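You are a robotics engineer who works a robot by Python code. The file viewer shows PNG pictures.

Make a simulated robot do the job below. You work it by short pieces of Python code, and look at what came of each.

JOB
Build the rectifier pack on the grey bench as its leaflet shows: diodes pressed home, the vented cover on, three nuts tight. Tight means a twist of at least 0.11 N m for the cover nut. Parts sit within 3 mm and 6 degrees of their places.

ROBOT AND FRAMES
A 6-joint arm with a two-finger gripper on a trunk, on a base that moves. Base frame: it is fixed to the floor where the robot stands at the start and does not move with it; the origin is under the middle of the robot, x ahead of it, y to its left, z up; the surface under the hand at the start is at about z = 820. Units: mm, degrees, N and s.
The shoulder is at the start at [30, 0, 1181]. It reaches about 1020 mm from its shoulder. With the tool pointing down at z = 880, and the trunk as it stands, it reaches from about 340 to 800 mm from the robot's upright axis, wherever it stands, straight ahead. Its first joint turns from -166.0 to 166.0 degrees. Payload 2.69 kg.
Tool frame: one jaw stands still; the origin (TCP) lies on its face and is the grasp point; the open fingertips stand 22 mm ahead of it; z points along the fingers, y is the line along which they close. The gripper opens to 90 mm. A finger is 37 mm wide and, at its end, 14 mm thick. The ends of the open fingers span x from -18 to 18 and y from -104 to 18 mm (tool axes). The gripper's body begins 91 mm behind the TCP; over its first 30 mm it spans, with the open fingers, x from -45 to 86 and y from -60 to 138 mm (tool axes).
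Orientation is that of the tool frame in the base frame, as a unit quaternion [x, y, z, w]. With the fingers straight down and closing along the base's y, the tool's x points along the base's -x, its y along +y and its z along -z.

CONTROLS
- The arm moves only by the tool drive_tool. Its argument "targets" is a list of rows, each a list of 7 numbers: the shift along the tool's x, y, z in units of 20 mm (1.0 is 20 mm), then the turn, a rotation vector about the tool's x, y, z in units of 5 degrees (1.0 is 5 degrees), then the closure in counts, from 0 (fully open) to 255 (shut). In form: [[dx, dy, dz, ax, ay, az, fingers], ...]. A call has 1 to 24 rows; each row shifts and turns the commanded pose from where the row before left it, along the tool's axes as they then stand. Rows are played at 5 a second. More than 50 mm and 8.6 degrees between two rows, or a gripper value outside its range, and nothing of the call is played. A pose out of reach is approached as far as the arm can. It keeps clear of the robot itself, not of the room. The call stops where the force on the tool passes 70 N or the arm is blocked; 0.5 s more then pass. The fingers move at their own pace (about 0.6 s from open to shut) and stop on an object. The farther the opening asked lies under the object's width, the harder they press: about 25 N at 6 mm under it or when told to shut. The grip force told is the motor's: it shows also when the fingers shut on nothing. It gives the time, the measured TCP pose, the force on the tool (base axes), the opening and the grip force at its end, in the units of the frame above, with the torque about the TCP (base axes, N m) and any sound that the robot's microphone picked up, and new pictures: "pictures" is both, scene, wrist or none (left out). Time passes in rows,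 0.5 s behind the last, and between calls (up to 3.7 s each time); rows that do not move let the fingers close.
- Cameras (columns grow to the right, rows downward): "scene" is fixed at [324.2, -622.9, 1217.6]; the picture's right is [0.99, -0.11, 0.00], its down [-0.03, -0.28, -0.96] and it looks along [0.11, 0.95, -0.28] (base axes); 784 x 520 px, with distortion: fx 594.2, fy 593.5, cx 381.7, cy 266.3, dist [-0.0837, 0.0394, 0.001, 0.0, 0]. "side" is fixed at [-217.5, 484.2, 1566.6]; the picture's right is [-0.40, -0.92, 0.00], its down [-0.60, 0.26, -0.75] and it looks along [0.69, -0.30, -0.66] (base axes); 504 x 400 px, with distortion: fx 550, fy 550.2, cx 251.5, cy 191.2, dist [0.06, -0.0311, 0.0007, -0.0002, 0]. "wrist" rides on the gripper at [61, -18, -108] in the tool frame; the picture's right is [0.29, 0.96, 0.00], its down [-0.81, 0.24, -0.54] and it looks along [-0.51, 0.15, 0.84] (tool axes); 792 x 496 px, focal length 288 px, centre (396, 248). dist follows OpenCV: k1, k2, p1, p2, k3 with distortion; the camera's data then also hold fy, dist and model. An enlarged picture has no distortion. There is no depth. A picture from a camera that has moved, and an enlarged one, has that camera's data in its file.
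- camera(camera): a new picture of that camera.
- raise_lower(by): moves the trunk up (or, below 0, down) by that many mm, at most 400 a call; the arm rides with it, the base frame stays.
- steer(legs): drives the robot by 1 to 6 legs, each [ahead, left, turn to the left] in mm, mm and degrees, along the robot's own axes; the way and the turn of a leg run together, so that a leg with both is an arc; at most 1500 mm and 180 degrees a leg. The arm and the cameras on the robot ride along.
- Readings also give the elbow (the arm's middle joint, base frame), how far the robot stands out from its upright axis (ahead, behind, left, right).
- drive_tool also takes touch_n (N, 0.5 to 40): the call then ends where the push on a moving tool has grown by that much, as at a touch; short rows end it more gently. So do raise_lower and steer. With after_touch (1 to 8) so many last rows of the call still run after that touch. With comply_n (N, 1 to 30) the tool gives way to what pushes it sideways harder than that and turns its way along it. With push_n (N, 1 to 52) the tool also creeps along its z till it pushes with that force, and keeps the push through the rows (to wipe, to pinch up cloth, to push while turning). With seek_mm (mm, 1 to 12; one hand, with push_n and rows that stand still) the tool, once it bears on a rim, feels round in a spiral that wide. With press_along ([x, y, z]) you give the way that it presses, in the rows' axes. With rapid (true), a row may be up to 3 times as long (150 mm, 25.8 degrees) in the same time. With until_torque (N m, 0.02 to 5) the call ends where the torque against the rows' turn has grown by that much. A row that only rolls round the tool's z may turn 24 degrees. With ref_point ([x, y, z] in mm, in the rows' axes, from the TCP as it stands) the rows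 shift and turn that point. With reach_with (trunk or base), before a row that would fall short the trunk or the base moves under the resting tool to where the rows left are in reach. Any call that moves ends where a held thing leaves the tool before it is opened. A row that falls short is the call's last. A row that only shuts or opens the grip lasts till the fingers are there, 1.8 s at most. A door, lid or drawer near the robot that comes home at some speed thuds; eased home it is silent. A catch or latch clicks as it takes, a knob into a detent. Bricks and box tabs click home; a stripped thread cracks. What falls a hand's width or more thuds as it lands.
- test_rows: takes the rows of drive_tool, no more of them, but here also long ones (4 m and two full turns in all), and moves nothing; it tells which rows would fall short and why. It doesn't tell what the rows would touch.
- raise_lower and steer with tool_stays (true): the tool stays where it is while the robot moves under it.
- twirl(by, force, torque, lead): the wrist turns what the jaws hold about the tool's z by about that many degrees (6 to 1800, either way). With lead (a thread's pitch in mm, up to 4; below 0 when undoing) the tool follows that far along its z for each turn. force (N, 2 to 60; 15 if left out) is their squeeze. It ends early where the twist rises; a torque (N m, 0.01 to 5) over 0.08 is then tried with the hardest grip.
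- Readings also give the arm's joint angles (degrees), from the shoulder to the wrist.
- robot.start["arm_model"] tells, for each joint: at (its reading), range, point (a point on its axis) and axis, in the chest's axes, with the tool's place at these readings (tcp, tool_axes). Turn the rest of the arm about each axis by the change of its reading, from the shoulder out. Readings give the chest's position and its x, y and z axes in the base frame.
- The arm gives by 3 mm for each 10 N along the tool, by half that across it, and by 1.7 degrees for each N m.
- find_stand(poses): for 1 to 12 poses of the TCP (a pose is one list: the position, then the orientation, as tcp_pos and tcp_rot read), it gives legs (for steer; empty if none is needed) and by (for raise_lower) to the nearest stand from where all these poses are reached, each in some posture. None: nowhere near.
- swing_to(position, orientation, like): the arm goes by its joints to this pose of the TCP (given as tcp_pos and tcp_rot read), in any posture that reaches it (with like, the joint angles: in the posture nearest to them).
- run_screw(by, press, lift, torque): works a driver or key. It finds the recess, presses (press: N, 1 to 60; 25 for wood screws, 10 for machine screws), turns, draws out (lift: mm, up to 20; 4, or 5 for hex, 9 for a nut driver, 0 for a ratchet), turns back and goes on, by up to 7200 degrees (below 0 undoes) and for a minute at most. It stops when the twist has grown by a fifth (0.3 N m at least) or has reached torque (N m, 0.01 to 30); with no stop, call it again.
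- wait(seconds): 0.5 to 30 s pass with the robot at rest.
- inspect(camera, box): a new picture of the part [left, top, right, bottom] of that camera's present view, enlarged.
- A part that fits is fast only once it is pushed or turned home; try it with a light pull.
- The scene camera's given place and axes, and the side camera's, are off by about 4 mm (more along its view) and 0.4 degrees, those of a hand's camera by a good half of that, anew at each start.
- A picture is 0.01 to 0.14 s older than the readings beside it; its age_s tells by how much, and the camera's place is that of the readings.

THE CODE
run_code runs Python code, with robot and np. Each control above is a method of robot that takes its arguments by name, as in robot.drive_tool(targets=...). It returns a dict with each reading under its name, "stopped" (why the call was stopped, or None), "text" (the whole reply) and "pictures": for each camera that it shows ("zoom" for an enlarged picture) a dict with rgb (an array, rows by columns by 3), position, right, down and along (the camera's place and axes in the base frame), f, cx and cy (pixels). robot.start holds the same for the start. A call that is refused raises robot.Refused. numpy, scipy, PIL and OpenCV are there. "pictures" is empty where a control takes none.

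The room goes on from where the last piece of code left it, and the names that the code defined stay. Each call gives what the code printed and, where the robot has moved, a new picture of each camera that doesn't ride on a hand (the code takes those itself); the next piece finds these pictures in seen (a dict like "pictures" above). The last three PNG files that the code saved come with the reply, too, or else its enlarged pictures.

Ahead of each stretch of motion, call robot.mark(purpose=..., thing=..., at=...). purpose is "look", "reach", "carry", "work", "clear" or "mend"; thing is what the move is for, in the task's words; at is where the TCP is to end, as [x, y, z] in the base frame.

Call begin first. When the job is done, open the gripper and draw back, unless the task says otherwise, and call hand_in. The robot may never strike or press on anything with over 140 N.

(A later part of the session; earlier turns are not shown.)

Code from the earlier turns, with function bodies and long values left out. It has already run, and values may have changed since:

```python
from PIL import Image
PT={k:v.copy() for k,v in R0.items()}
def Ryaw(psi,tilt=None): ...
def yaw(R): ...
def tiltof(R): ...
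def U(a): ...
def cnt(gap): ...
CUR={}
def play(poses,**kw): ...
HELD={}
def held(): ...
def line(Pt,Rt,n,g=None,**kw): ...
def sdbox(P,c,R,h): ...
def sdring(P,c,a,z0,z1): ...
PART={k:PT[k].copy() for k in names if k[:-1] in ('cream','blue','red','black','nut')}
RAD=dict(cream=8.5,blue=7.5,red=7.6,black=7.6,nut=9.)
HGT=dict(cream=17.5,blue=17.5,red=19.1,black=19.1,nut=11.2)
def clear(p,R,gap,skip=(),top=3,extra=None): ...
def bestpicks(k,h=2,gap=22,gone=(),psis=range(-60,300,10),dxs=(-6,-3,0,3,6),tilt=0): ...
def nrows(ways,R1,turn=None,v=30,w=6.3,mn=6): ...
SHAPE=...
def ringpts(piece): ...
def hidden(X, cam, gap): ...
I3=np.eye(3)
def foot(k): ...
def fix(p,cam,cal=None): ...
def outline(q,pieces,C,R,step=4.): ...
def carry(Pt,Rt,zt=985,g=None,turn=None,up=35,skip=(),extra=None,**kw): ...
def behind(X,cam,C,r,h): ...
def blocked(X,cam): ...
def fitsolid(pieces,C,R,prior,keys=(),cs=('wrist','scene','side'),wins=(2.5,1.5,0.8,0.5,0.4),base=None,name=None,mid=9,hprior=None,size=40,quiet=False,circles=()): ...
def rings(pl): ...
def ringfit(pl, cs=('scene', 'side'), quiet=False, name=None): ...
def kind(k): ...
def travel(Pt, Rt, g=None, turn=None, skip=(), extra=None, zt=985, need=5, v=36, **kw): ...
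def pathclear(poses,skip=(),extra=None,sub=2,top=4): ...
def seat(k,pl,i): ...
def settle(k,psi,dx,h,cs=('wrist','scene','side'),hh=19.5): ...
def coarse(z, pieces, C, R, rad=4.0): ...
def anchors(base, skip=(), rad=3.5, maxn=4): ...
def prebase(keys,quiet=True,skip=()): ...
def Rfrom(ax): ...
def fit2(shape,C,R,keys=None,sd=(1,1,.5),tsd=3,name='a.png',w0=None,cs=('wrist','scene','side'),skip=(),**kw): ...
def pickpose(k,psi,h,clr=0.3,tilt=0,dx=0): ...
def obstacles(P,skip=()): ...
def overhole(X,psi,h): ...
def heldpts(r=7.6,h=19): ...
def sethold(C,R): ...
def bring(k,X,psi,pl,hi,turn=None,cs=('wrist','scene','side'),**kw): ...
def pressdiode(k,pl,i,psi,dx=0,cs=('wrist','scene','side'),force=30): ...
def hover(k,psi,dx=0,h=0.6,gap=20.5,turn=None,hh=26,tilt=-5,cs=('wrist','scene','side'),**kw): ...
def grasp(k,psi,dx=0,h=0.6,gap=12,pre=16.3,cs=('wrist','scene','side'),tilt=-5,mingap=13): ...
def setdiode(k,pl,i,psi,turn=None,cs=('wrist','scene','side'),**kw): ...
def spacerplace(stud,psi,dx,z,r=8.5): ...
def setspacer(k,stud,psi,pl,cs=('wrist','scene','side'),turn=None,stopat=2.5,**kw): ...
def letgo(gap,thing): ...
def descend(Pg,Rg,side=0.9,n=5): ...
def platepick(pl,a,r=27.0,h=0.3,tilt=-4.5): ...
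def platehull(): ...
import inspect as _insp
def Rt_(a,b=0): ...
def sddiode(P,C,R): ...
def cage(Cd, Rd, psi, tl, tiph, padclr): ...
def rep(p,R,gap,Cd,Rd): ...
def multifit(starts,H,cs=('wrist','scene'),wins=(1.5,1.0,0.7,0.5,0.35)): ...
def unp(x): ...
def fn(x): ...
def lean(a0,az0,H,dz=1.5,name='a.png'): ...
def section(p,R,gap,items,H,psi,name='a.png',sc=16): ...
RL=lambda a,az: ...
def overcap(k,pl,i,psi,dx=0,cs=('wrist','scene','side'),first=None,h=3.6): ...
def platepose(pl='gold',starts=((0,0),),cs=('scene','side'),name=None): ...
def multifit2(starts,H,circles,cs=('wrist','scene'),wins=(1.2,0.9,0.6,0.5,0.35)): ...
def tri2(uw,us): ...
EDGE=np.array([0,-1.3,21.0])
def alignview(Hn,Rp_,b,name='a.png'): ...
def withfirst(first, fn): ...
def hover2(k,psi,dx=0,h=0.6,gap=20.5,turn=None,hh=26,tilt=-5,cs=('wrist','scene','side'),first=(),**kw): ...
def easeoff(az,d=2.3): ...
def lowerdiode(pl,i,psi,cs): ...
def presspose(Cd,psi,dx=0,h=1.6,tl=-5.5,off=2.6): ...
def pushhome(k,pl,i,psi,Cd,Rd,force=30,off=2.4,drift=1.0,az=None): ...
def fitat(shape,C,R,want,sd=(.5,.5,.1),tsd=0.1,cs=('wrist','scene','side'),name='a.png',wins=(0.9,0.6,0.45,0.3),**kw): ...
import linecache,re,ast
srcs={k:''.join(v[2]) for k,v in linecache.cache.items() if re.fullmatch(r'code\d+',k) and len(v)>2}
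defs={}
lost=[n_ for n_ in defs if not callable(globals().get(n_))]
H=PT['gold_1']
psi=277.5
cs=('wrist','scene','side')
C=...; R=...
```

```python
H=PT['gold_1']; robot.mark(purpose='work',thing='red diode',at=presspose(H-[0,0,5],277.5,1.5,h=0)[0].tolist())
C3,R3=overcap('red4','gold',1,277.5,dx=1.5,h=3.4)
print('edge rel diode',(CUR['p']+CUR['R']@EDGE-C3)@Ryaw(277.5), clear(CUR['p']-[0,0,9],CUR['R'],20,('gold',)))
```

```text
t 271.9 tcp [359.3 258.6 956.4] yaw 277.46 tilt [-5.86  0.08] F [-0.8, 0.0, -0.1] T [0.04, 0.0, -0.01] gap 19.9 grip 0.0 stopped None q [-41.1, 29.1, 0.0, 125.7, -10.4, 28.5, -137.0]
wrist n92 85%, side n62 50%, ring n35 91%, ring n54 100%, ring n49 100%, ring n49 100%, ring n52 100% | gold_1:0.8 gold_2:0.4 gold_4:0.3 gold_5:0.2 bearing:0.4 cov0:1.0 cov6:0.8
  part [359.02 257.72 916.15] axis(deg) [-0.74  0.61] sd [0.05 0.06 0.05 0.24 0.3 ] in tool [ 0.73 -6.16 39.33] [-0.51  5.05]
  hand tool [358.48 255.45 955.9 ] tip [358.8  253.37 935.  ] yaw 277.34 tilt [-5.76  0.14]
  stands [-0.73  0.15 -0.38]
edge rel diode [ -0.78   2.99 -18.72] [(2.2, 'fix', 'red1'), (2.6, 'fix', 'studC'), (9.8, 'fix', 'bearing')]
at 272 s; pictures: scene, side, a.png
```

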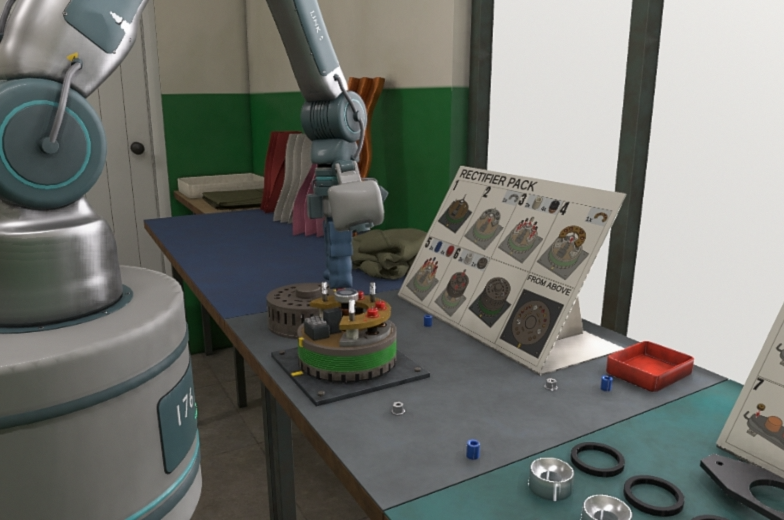

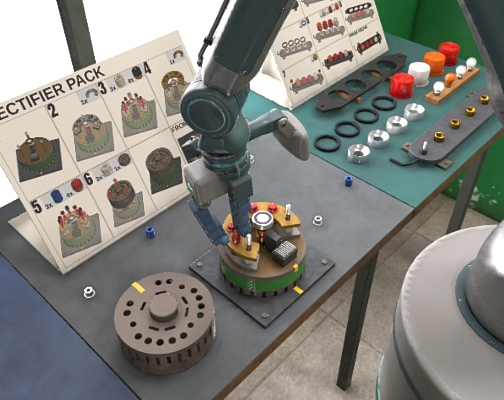

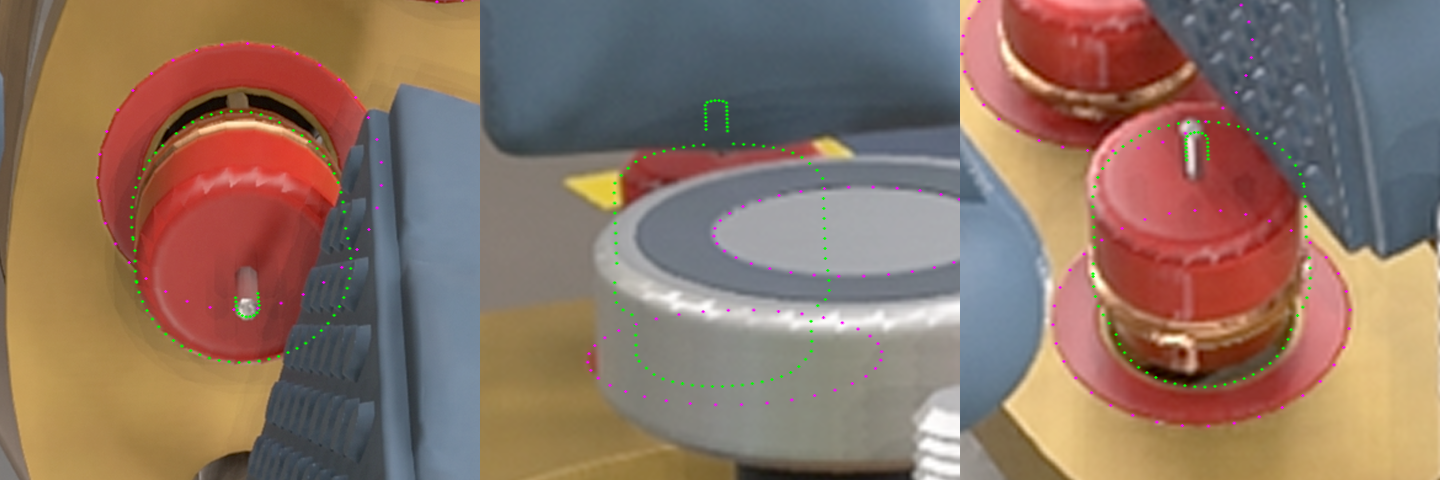

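```python
r=pushhome('red4','gold',1,277.4,PT['gold_1']+[0,0.2,0.5],I3,drift=0.8,az=81.6,off=2.5)
im=Image.open('s.png'); im.resize((im.width*2//3,im.height*2//3)).save('a.png')
```

```text
t 275.4 tcp [359.8 260.1 945.5] yaw 277.23 tilt [-5.97 -0.03] F [0.8, -1.0, 4.6] T [0.03, -0.01, 0.01] gap 19.9 grip 0.0 stopped stopped in row 15: the force on the tool changed by as much as was asked; the commanded pose now lies on the row's line, as far along as the tool got q [-41.2, 30.6, 0.0, 125.2, -10.8, 27.8, -136.4]
  > heard: snap
  > stopped in row 15: the force on the tool changed by as much as was asked; the commanded pose now lies on the row's line, as far along as the tool got
plate (np.int64(211), array([-0.1 ,  0.37,  0.59, -1.  ,  0.08, -0.09]), 248) tilt 1.0 toward 86
  hand tool [359.71 256.64 946.37] tip [359.97 254.59 925.47] yaw 277.16 tilt [-5.66  0.  ]
  edge rel hole [-0.18  2.07 -9.08]
True
at 275 s; pictures: scene, side, a.png
```

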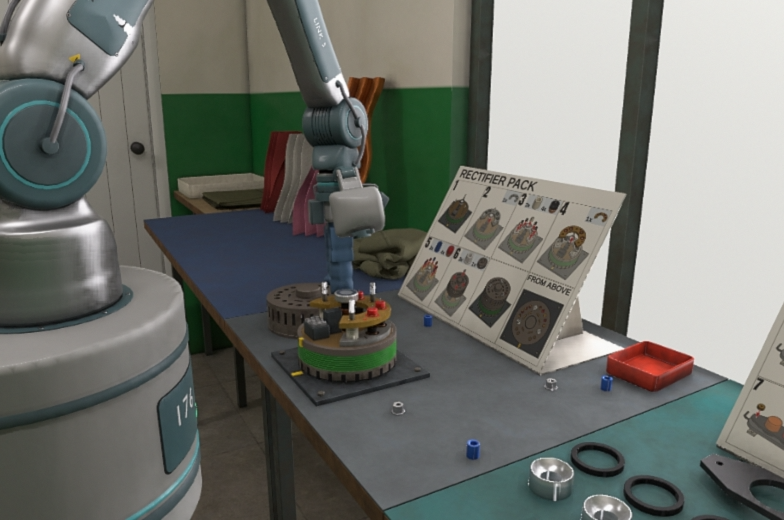

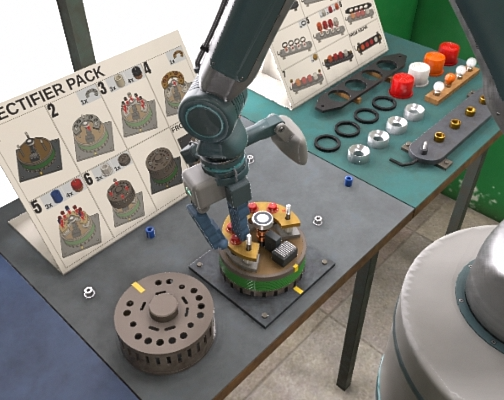

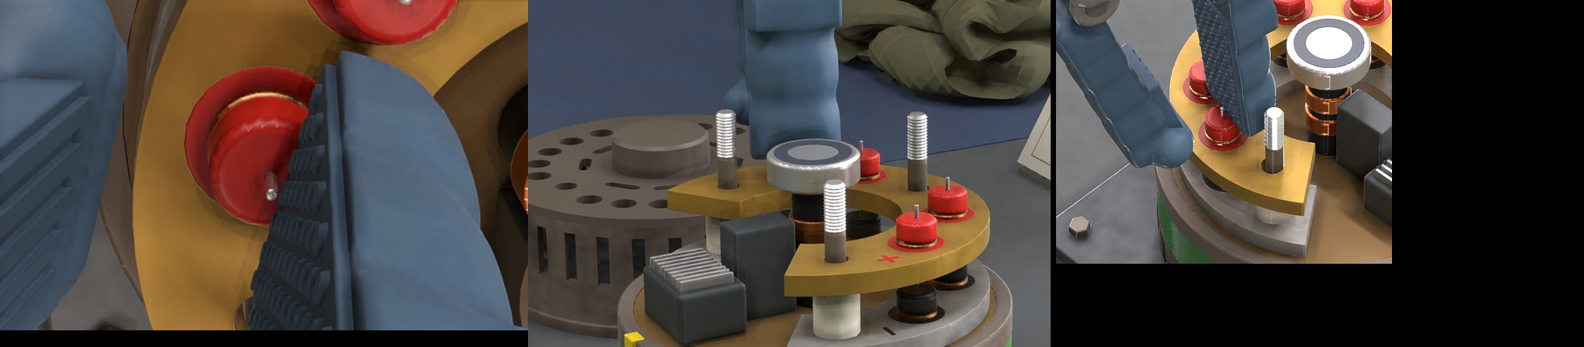

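```python
for k in ('blue3','blue2','blue1'): print(k,PART[k],bestpicks(k,h=0.8,gap=21.5,psis=range(60,310,10),dxs=(-3,0,3)))
print(SHAPE['blue'] if 'blue' in SHAPE else SHAPE.keys(), RAD, HGT); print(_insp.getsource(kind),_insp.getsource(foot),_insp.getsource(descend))
HELD0=dict(HELD); HELD['R']=Ryaw(90).T
for st,psis in (('C',(280,290,295,300,310)),('A',(200,207,214,221)),('B',(80,90,98,106,114))):
    for psi in psis:
        o=[]
        for dx in (-4,-2,0,2):
            HELD['c']=np.array([dx,-8.9,21.8]); S=np.r_[PT['stud'+st][:2],916.53]
            o.append((dx,clear(*overhole(S,psi,2.5),20,('gold','stud'+st),1)[0]))
        print(st,psi,o)
HELD.update(HELD0)
```

```text
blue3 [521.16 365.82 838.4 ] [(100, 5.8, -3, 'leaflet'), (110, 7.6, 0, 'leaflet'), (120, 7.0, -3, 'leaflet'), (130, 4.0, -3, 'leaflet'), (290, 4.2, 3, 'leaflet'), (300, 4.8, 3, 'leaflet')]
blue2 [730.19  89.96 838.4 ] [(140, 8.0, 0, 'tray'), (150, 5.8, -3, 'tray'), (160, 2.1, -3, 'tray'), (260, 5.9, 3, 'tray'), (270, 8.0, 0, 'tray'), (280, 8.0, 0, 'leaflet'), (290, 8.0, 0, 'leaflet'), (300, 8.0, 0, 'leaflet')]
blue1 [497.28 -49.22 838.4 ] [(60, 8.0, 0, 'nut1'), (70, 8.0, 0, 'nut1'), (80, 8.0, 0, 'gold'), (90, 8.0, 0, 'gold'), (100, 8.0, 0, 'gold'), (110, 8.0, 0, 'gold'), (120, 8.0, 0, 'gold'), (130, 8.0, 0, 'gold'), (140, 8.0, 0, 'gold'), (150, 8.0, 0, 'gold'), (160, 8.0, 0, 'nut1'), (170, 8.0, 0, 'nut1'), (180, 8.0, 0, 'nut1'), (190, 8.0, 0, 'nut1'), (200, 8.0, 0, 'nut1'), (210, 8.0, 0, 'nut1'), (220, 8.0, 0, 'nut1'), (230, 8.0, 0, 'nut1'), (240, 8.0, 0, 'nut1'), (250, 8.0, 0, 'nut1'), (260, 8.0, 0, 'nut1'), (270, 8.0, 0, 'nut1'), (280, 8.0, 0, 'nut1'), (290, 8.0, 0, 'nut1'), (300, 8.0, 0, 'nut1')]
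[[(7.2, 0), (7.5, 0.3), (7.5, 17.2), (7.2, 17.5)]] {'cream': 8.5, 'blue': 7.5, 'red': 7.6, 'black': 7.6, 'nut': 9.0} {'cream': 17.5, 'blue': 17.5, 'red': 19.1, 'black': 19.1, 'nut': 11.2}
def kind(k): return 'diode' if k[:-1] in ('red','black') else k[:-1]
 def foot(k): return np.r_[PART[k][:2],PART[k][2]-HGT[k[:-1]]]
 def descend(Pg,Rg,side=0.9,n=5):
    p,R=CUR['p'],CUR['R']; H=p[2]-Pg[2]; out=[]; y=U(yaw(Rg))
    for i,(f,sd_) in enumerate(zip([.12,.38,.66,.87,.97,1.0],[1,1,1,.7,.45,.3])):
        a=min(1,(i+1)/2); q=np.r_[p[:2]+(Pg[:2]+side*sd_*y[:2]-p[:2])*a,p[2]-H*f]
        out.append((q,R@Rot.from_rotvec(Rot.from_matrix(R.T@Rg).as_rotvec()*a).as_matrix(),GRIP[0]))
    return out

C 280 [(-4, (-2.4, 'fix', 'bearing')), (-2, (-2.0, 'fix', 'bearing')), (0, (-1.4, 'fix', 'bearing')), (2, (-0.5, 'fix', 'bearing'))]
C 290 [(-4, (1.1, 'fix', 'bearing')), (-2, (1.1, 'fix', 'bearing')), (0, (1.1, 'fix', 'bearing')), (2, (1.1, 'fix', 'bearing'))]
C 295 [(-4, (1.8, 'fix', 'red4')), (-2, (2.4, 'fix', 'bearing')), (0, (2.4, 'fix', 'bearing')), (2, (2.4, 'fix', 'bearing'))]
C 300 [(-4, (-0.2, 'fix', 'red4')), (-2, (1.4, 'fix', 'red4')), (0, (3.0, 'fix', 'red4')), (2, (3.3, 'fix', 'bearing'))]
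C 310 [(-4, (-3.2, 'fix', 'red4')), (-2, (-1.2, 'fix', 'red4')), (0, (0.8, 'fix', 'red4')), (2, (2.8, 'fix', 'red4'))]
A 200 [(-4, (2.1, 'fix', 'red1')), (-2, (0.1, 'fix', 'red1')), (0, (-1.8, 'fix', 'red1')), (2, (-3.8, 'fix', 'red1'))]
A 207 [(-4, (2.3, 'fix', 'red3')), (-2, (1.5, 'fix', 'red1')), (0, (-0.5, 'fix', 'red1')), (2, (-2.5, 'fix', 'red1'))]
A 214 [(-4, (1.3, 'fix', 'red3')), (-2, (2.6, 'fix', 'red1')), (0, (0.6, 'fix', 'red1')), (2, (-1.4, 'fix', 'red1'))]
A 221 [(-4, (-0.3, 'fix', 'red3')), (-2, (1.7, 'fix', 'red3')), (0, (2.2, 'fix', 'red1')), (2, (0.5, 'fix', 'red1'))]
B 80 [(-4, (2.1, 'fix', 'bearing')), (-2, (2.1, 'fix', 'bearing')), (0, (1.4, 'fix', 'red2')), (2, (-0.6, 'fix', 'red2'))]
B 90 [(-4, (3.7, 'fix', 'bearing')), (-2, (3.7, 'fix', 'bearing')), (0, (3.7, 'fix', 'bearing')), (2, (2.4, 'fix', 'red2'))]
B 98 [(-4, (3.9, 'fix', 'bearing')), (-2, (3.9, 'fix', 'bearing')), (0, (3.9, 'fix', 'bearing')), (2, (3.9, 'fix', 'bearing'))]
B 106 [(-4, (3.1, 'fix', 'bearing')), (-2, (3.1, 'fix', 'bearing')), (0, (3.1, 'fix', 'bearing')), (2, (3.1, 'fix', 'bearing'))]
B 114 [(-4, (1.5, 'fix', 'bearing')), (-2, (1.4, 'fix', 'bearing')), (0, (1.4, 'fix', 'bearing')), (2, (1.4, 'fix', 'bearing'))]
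at 275 s; pictures: none, as the robot has not moved
```

```python
hover2('blue3',294,dx=2.5,h=0.8,gap=21.5,tilt=0,first=easeoff(277,0.5))
ringfit('gold',name='b.png')
for k,i in (('red3',4),('red2',5),('red1',2),('red4',1)): PART[k][:2]=PT[f'gold_{i}'][:2]
```

```text
at pick [(5.0, 'body', 'leaflet'), (9.9, 'jaw', 'leaflet'), (10.8, 'fix', 'leaflet')]
10 rows (0.5, 0) [(5.1, 0, 'fix', 'red4'), (5.7, 0, 'fix', 'studC'), (8.1, 0, 'fix', 'red1'), (9.2, 9, 'fix', 'blue3')]
t 278.6 tcp [522.5 358.6 869.4] yaw 293.90 tilt [0.04 0.36] F [0.4, -0.7, -0.6] T [0.03, -0.01, 0.02] gap 19.9 grip 0.1 stopped None q [-36.1, 53.8, 0.0, 90.0, 0.2, 35.7, -168.0]
wrist n130 99%, scene n60 70%, side n54 89% | cov0:0.2
  part [521.22 365.84 820.72] axis(deg) [-0.01  0.01] sd [0.03 0.04 0.03 0.05 0.05] in tool [  2.47 -10.06  48.29] [ 0.21 -0.17]
  hand tool [522.93 355.45 868.98] tip [522.98 355.53 847.98] yaw 293.91 tilt [0.15 0.21]
  moved [ 0.07  0.02 -0.18] off aim [ 0.03 -0.31  0.48]
gold moved [-0.49  0.14  0.07] now off the base [ -0.28   0.63 -30.63] -0.01 [116, 183] inliers 0.80 sd [0.02 0.02 0.02]
at 279 s; pictures: scene, side, a.png, b.png
```

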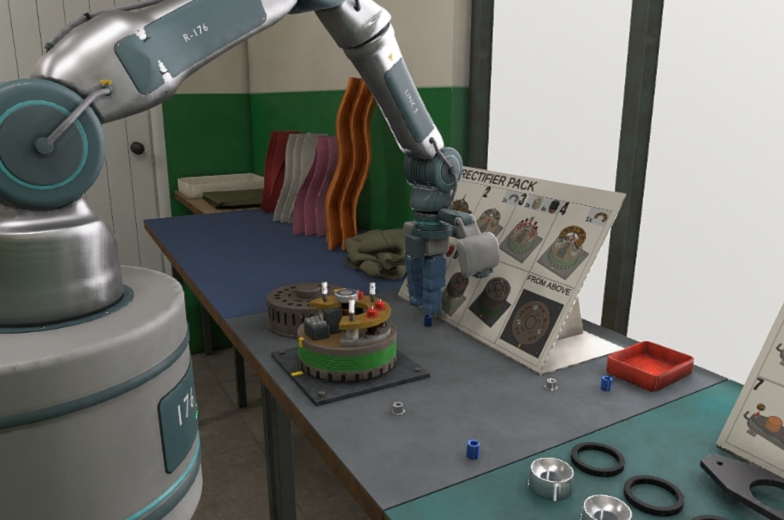

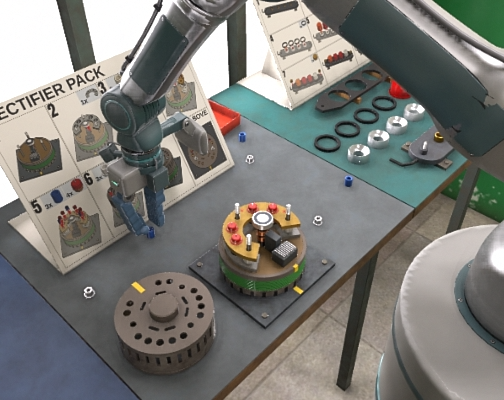

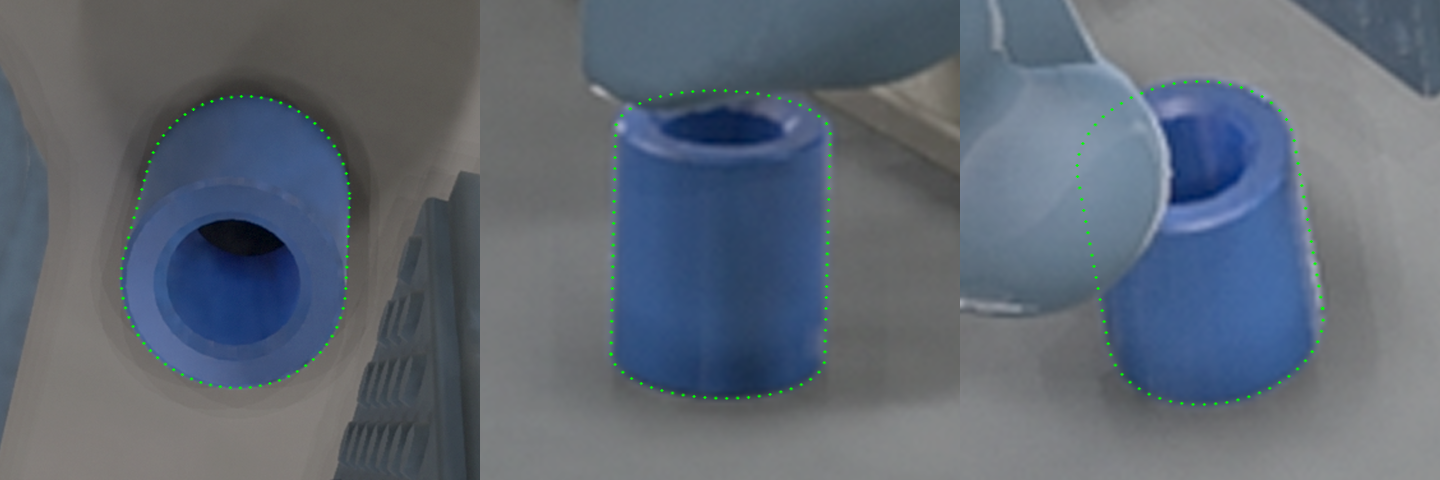

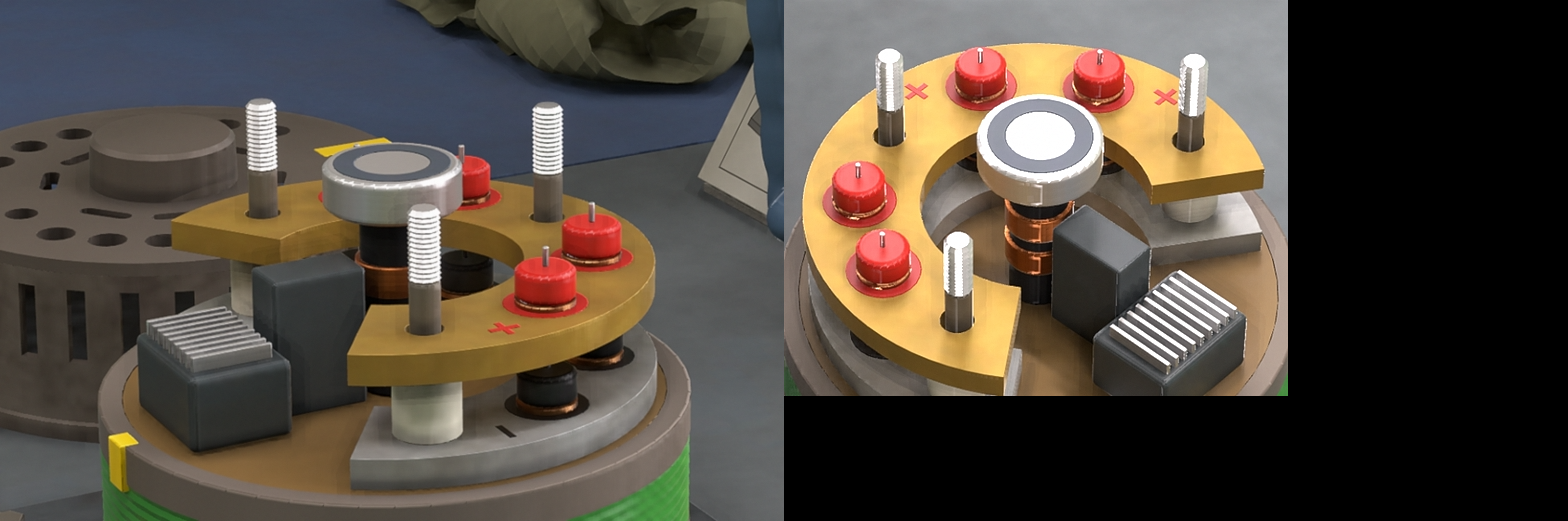

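```python
PART['blue3'][2]=838.2
C,R=grasp('blue3',294,dx=2.5,h=0.8,gap=11.8,pre=16.8,tilt=0,mingap=12.8)
```

```text
t 280.3 tcp [521.5 360.4 842.5] yaw 294.13 tilt [-0.22 -0.05] F [-0.5, 0.6, -0.8] T [0.01, 0.03, 0.01] gap 19.9 grip 0.1 stopped None q [-36.3, 56.9, 0.0, 88.7, -0.2, 34.2, -167.7]
wrist n50 68%, side n33 82% | 
  part [521.21 366.16 820.7 ] axis(deg) [ 0.03 -0.03] sd [0.08 0.06 0.05 0.1  0.1 ] in tool [ 2.54 -7.44 23.77] [-0.03  0.27]
  hand tool [521.94 358.42 844.5 ] tip [521.96 358.34 823.5 ] yaw 294.34 tilt [-0.23 -0.05]
  to go (tool) [0.02 1.73 2.  ]
Traceback (most recent call last):
  File "code130", line 2, in <module>
    C,R=grasp('blue3',294,dx=2.5,h=0.8,gap=11.8,pre=16.8,tilt=0,mingap=12.8)
        ~~~~~^^^^^^^^^^^^^^^^^^^^^^^^^^^^^^^^^^^^^^^^^^^^^^^^^^^^^^^^^^^^^^^
  File "code66", line 12, in grasp
    Pg,_=pickpose(k,yaw(Rt),h,dx=dx,tilt=tiltof(Rt)[0],clr=0.3); e=(Pg-p)@Ryaw(yaw(Rt)); print('  to go (tool)',e); assert np.abs(e[1:]).max()<1.8 and abs(e[0])<2.5 and e[2]>-1
                                                                                                                           ^^^^^^^^^^^^^^^^^^^^^^^^^^^^^^^^^^^^^^^^^^^^^^^^^^^^^
AssertionError
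at 280 s; pictures: scene, side, a.png
```

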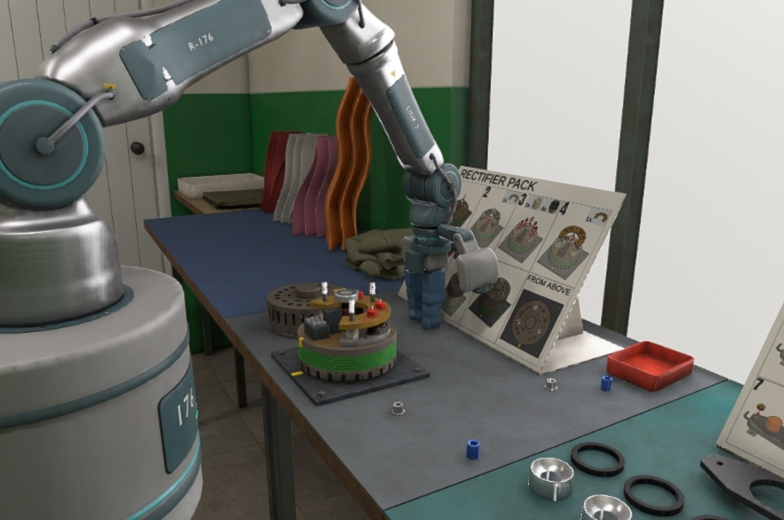

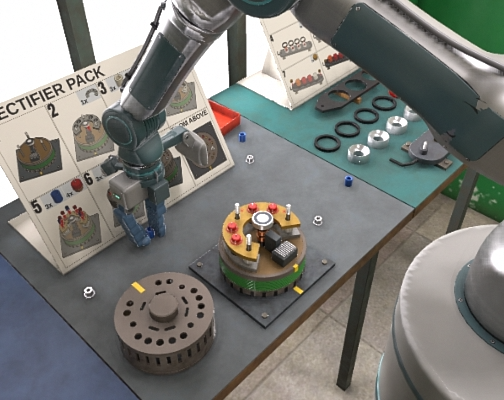

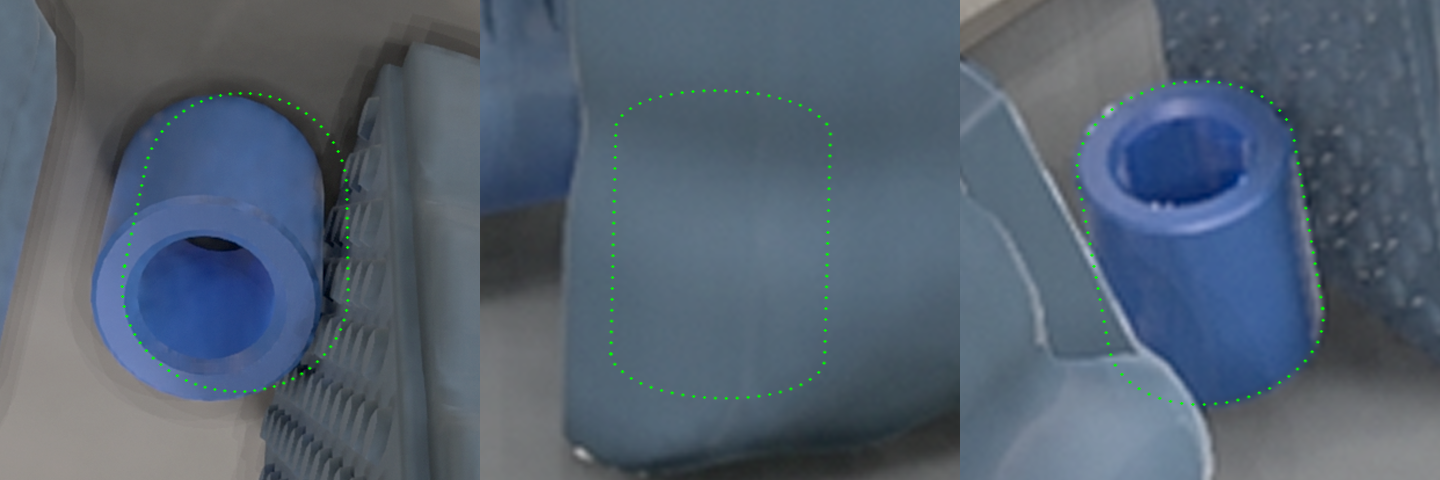

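```python
def closeon(k,psi,dx=0,h=0.6,gap=12,pre=16.3,tilt=-5,mingap=13,want=None,cs=('wrist','scene','side')):
    C,R=fitat(kind(k),foot(k),I3,want,sd=(.15,.15,.05),wins=(0.8,0.5,0.35,0.3),cs=cs); p,Rt=CUR['p'],CUR['R']; PART[k][:2]=C[:2]
    Pg,_=pickpose(k,yaw(Rt),h,dx=dx,tilt=tiltof(Rt)[0],clr=0.3); e=(Pg-p)@Ryaw(yaw(Rt)); print('  to go (tool)',e); assert np.abs(e[1:]).max()<1.8 and abs(e[0])<2.5 and e[2]>-1.1
    e[0]=e[0] if abs(e[0])>0.8 else 0; e[1]=e[1] if e[1]<-0.5 else 0; e[2]=e[2] if e[2]>0.4 else 0; q=p+Ryaw(yaw(Rt))@e
    r=play([(q,Rt,cnt(pre))]*2+[(q,Rt,cnt(gap))]*2)
    C,R=fitat(kind(k),C+0.3*U(psi),I3,q,sd=(.6,.6,.1),tsd=1.5,name='b.png',wins=(0.6,0.45,0.3),cs=cs); sethold(C,R); assert r['finger_gap']>=mingap and r['grasp_force']>7 and np.degrees(np.hypot(*R[:2,2]))<5; return C,R
def grasp2(k,psi,dx=0,h=0.6,tilt=-5,**kw):
    Pg,Rg=pickpose(k,psi,h,dx=dx,tilt=tilt,clr=0.4); r=play(descend(Pg,Rg,side=0.7)); assert not r['stopped']
    return closeon(k,psi,dx=dx,h=h,tilt=tilt,want=CUR['p'].copy(),**kw)
PART['blue3'][:2]=[521.22,365.84]
Pg,Rg=pickpose('blue3',294,0.8,dx=2.5,tilt=0,clr=0.6)
C,R=closeon('blue3',294,dx=2.5,h=0.8,gap=11.8,pre=16.8,tilt=0,mingap=12.8,want=Pg)
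```

```text
wrist n131 95%, side n52 79% | 
  part [521.22 366.13 820.7 ] axis(deg) [-0.01  0.04] sd [0.07 0.04 0.05 0.09 0.09] in tool [ 2.97 -9.29 20.87] [-0.07  0.12]
  hand tool [522.35 356.51 841.59] tip [522.35 356.44 820.59] yaw 294.33 tilt [-0.16 -0.08]
  to go (tool) [ 0.44 -0.15 -0.91]
t 281.4 tcp [521.7 360.3 842.3] yaw 294.24 tilt [-0.29 -0.3 ] F [0.0, -0.7, 2.4] T [0.0, -0.03, 0.02] gap 13.4 grip 12.1 stopped None q [-36.3, 57.0, 0.0, 88.3, -0.2, 34.7, -167.7]
  > mean force: [0.08, 0.07, 0.76]
wrist n75 97%, side n33 94% | 
  part [522.09 365.84 820.72] axis(deg) [ 1.   -0.54] sd [0.15 0.06 0.1  0.33 0.64] in tool [ 3.31 -9.01 20.43] [0.4  1.04]
  hand tool [522.85 356.36 841.19] tip [522.77 356.27 820.19] yaw 294.23 tilt [-0.14 -0.29]
at 281 s; pictures: scene, side, a.png, b.png
```

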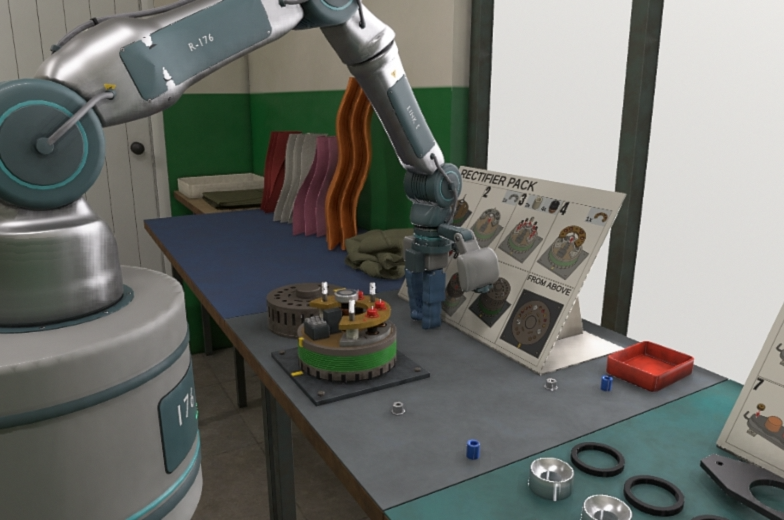

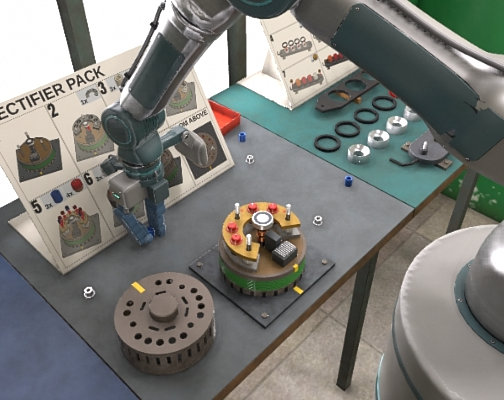

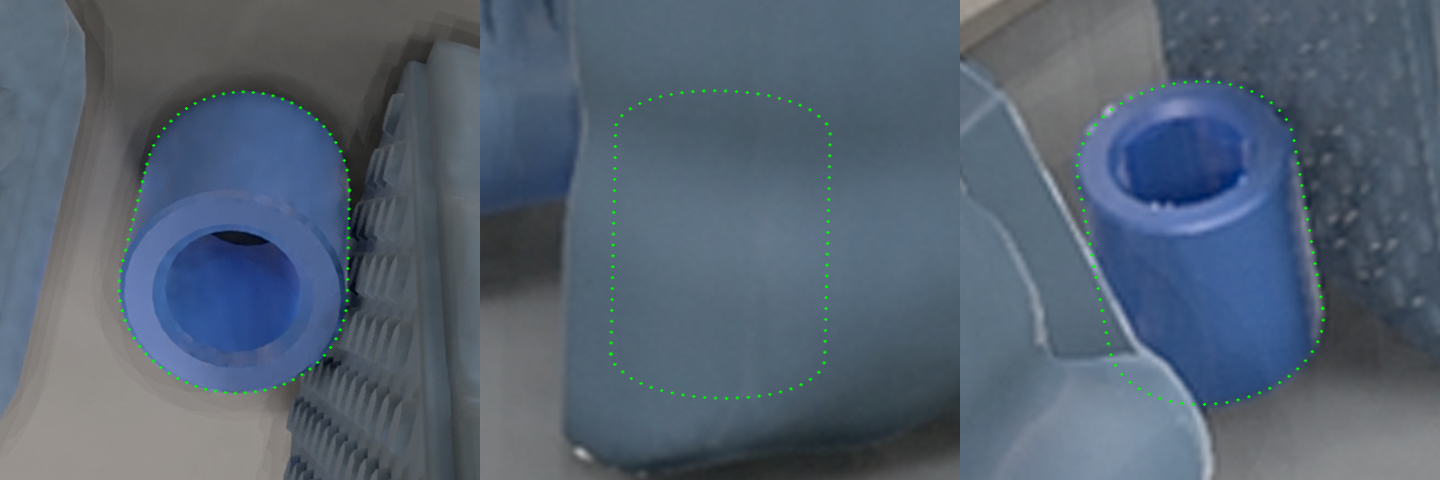

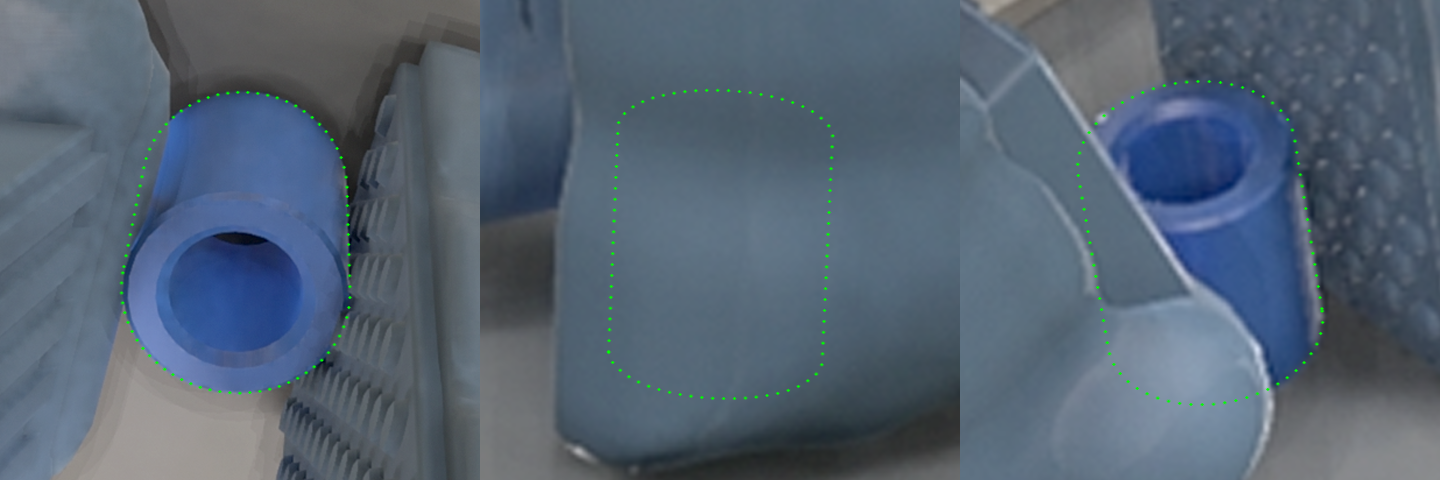

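```python
HELD['c'][2]=20.9
C,R=setspacer('blue3','C',297,'gold')
```

```text
at bottom [(2.9, 'fix', 'bearing'), (6.5, 'fix', 'red4'), (9.6, 'fix', 'brush')]
at place [(4.0, 'fix', 'studC'), (6.0, 'fix', 'bearing'), (10.1, 'jaw', 'studC')]
12 rows (0.5, 0) [(6.5, 0, 'body', 'leaflet'), (7.8, 11, 'held', 'studC'), (8.2, 11, 'fix', 'studC'), (10.8, 0, 'fix', 'leaflet')]
t 284.2 tcp [333.3 239.6 974.7] yaw 296.82 tilt [-0.77  0.29] F [0.0, 0.3, -0.6] T [-0.01, 0.0, 0.03] gap 13.4 grip 12.4 stopped None q [-38.9, 22.9, 0.0, 132.9, -2.1, 24.0, -166.0]
wrist n80 92%, side n12 58%, ring n72 100%, ring n72 100%, ring n50 100%, ring n50 100%, ring n72 100% | gold_1:0.2 gold_2:0.3 gold_4:0.3 gold_5:0.3 bearing:0.2 cov3:1.3
  part [333.24 246.25 953.65] axis(deg) [ 0.53 -0.41] sd [0.06 0.07 0.15 0.32 0.27] in tool [ 3.2  -9.03 20.63] [0.38 1.41]
  hand tool [334.3  236.99 974.4 ] tip [334.46 236.74 953.4 ] yaw 296.81 tilt [-0.8  0.1]
  error [-1.17  0.28  6.49]
t 285.0 tcp [334.2 240.1 971.1] yaw 297.29 tilt [-1.5   0.34] F [-0.3, 0.6, 0.0] T [0.01, 0.01, 0.0] gap 13.4 grip 11.5 stopped None q [-39.2, 23.6, 0.0, 132.7, -3.9, 23.6, -164.5]
wrist n80 95%, side n13 46%, ring n72 100%, ring n72 100%, ring n49 96%, ring n49 100%, ring n64 100% | gold_1:0.2 gold_2:0.3 gold_4:0.4 bearing:0.4 cov3:1.9
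  part [334.66 245.99 949.61] axis(deg) [0.08 0.05] sd [0.06 0.07 0.16 0.29 0.26] in tool [ 3.2  -9.04 20.66] [0.3  1.54]
  hand tool [335.64 236.95 970.49] tip [335.97 236.48 949.5 ] yaw 297.34 tilt [-1.54  0.21]
  error [0.25 0.02 2.45]
t 287.5 tcp [335.2 240.1 942. ] yaw 296.82 tilt [-1.58  0.21] F [1.1, 1.4, 0.2] T [0.02, -0.02, 0.01] gap 13.4 grip 11.5 stopped None q [-39.3, 27.9, 0.0, 132.9, -4.8, 19.4, -163.0]
wrist n63 94%, side n14 79%, ring n59 100%, ring n61 100%, ring n49 100%, ring n50 100%, ring n72 100% | gold_1:0.4 gold_2:0.4 gold_4:0.1 bearing:0.2 cov3:3.1
  part [333.75 245.96 919.54] axis(deg) [-0.51 -0.31] sd [0.06 0.07 0.15 0.35 0.29] in tool [ 3.18 -9.   21.04] [-0.66  1.64]
  hand tool [334.73 237.04 940.83] tip [334.97 236.51 919.84] yaw 296.81 tilt [-1.6  -0.07]
  above plate [-0.66 -0.01  3.01]
at 288 s; pictures: scene, side, a.png, b.png
```

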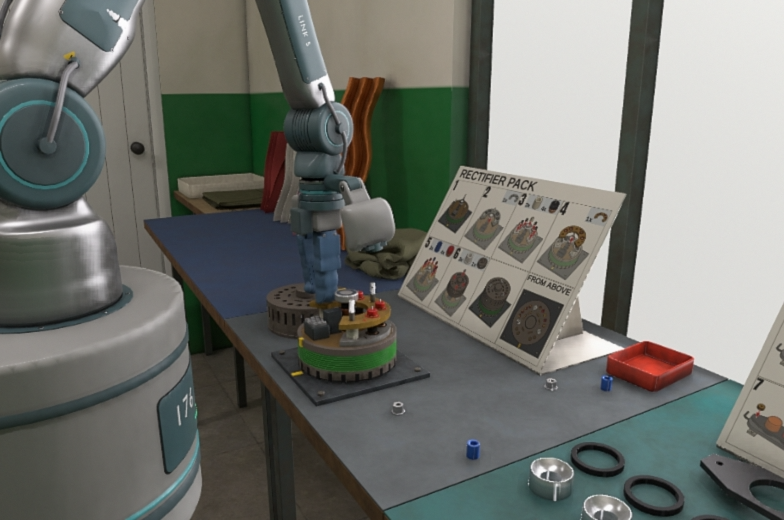

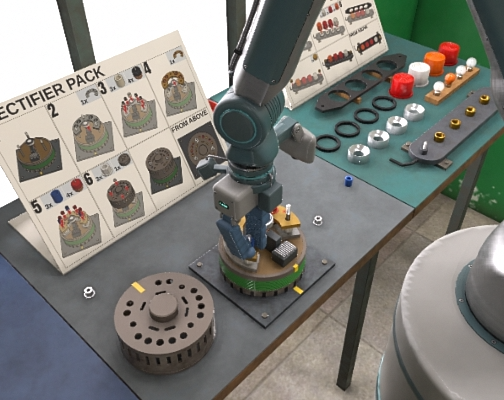

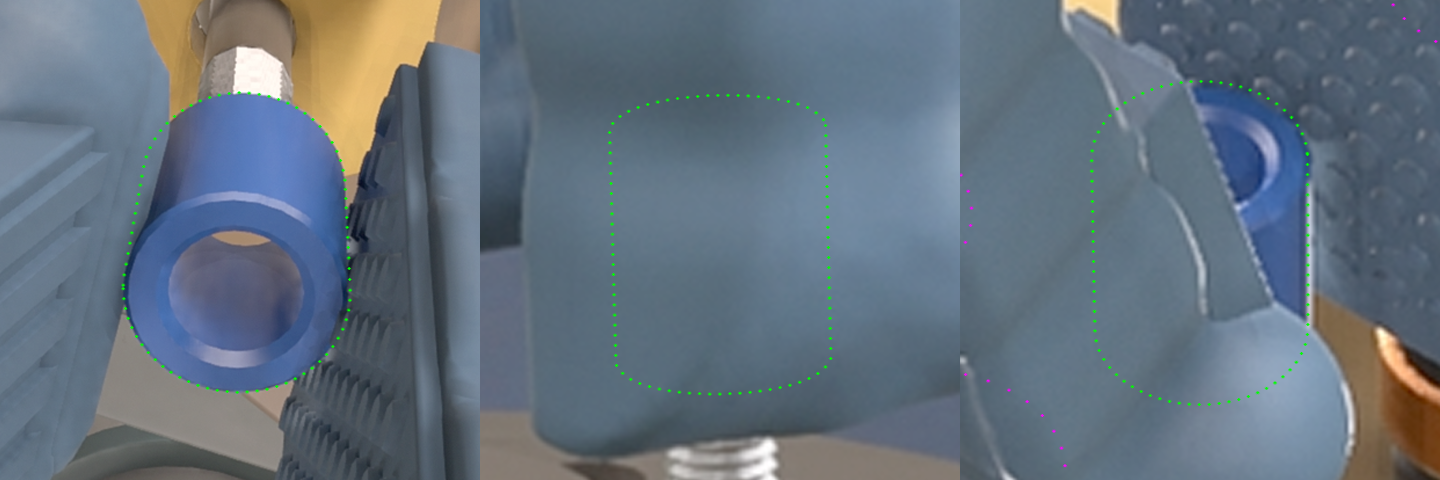

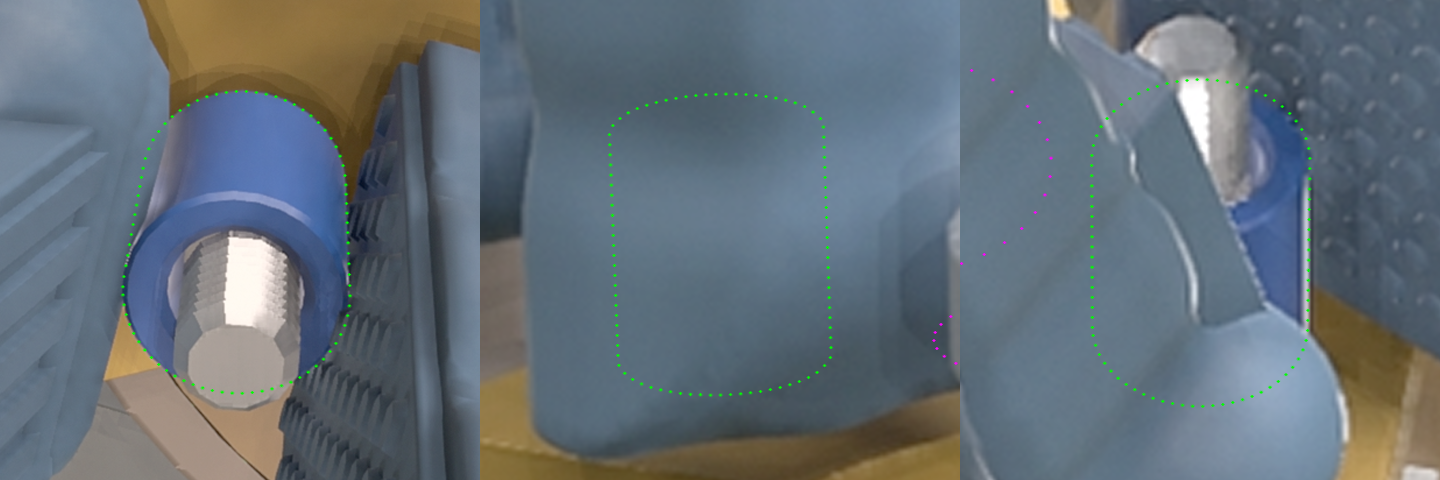

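```python
letgo(20.5,'blue sleeve')
PART['blue1'][2]=838.2; PART['blue2'][2]=838.2
hover2('blue1',214,dx=-2.3,h=0.9,gap=20.5,tilt=0)
ringfit('gold',name='b.png')
```

```text
t 289.5 tcp [334.  240.4 972.8] yaw 296.82 tilt [-1.58  0.21] F [0.4, 0.1, -0.1] T [-0.02, 0.02, -0.01] gap 19.6 grip 0.1 stopped None q [-39.4, 23.3, 0.0, 132.5, -3.9, 24.4, -163.9]
at pick [(105.7, 'jaw', 'nut1'), (108.4, 'fix', 'nut1'), (139.8, 'body', 'nut1')]
16 rows (0.5, 0) [(9.5, 15, 'fix', 'blue1'), (10.9, 0, 'fix', 'studC'), (14.5, 0, 'fix', 'bearing'), (18.0, 1, 'jaw', 'studC')]
t 293.8 tcp [490.7 -52.7 868.1] yaw 214.05 tilt [ 0.09 -0.31] F [0.2, 0.7, 0.0] T [-0.01, 0.03, 0.0] gap 19.6 grip 0.0 stopped None q [6.8, 43.0, 0.0, 118.6, 0.9, 18.4, -131.8]
wrist n129 93%, scene n62 100%, side n53 89% | 
  part [497.31 -49.2  820.75] axis(deg) [-0.   -0.01] sd [0.02 0.03 0.03 0.05 0.05] in tool [ -0.44 -10.74  47.25] [-0.31 -0.12]
  hand tool [488.75 -55.9  867.97] tip [488.72 -55.78 846.97] yaw 214.30 tilt [ 0.13 -0.32]
  moved [0.02 0.02 0.05] off aim [-1.62  0.76 -0.63]
gold moved [-0.03  0.   -0.01] now off the base [ -0.31   0.63 -30.63] -0.02 [118, 184] inliers 0.79 sd [0.02 0.02 0.02]
at 294 s; pictures: scene, side, a.png, b.png
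```

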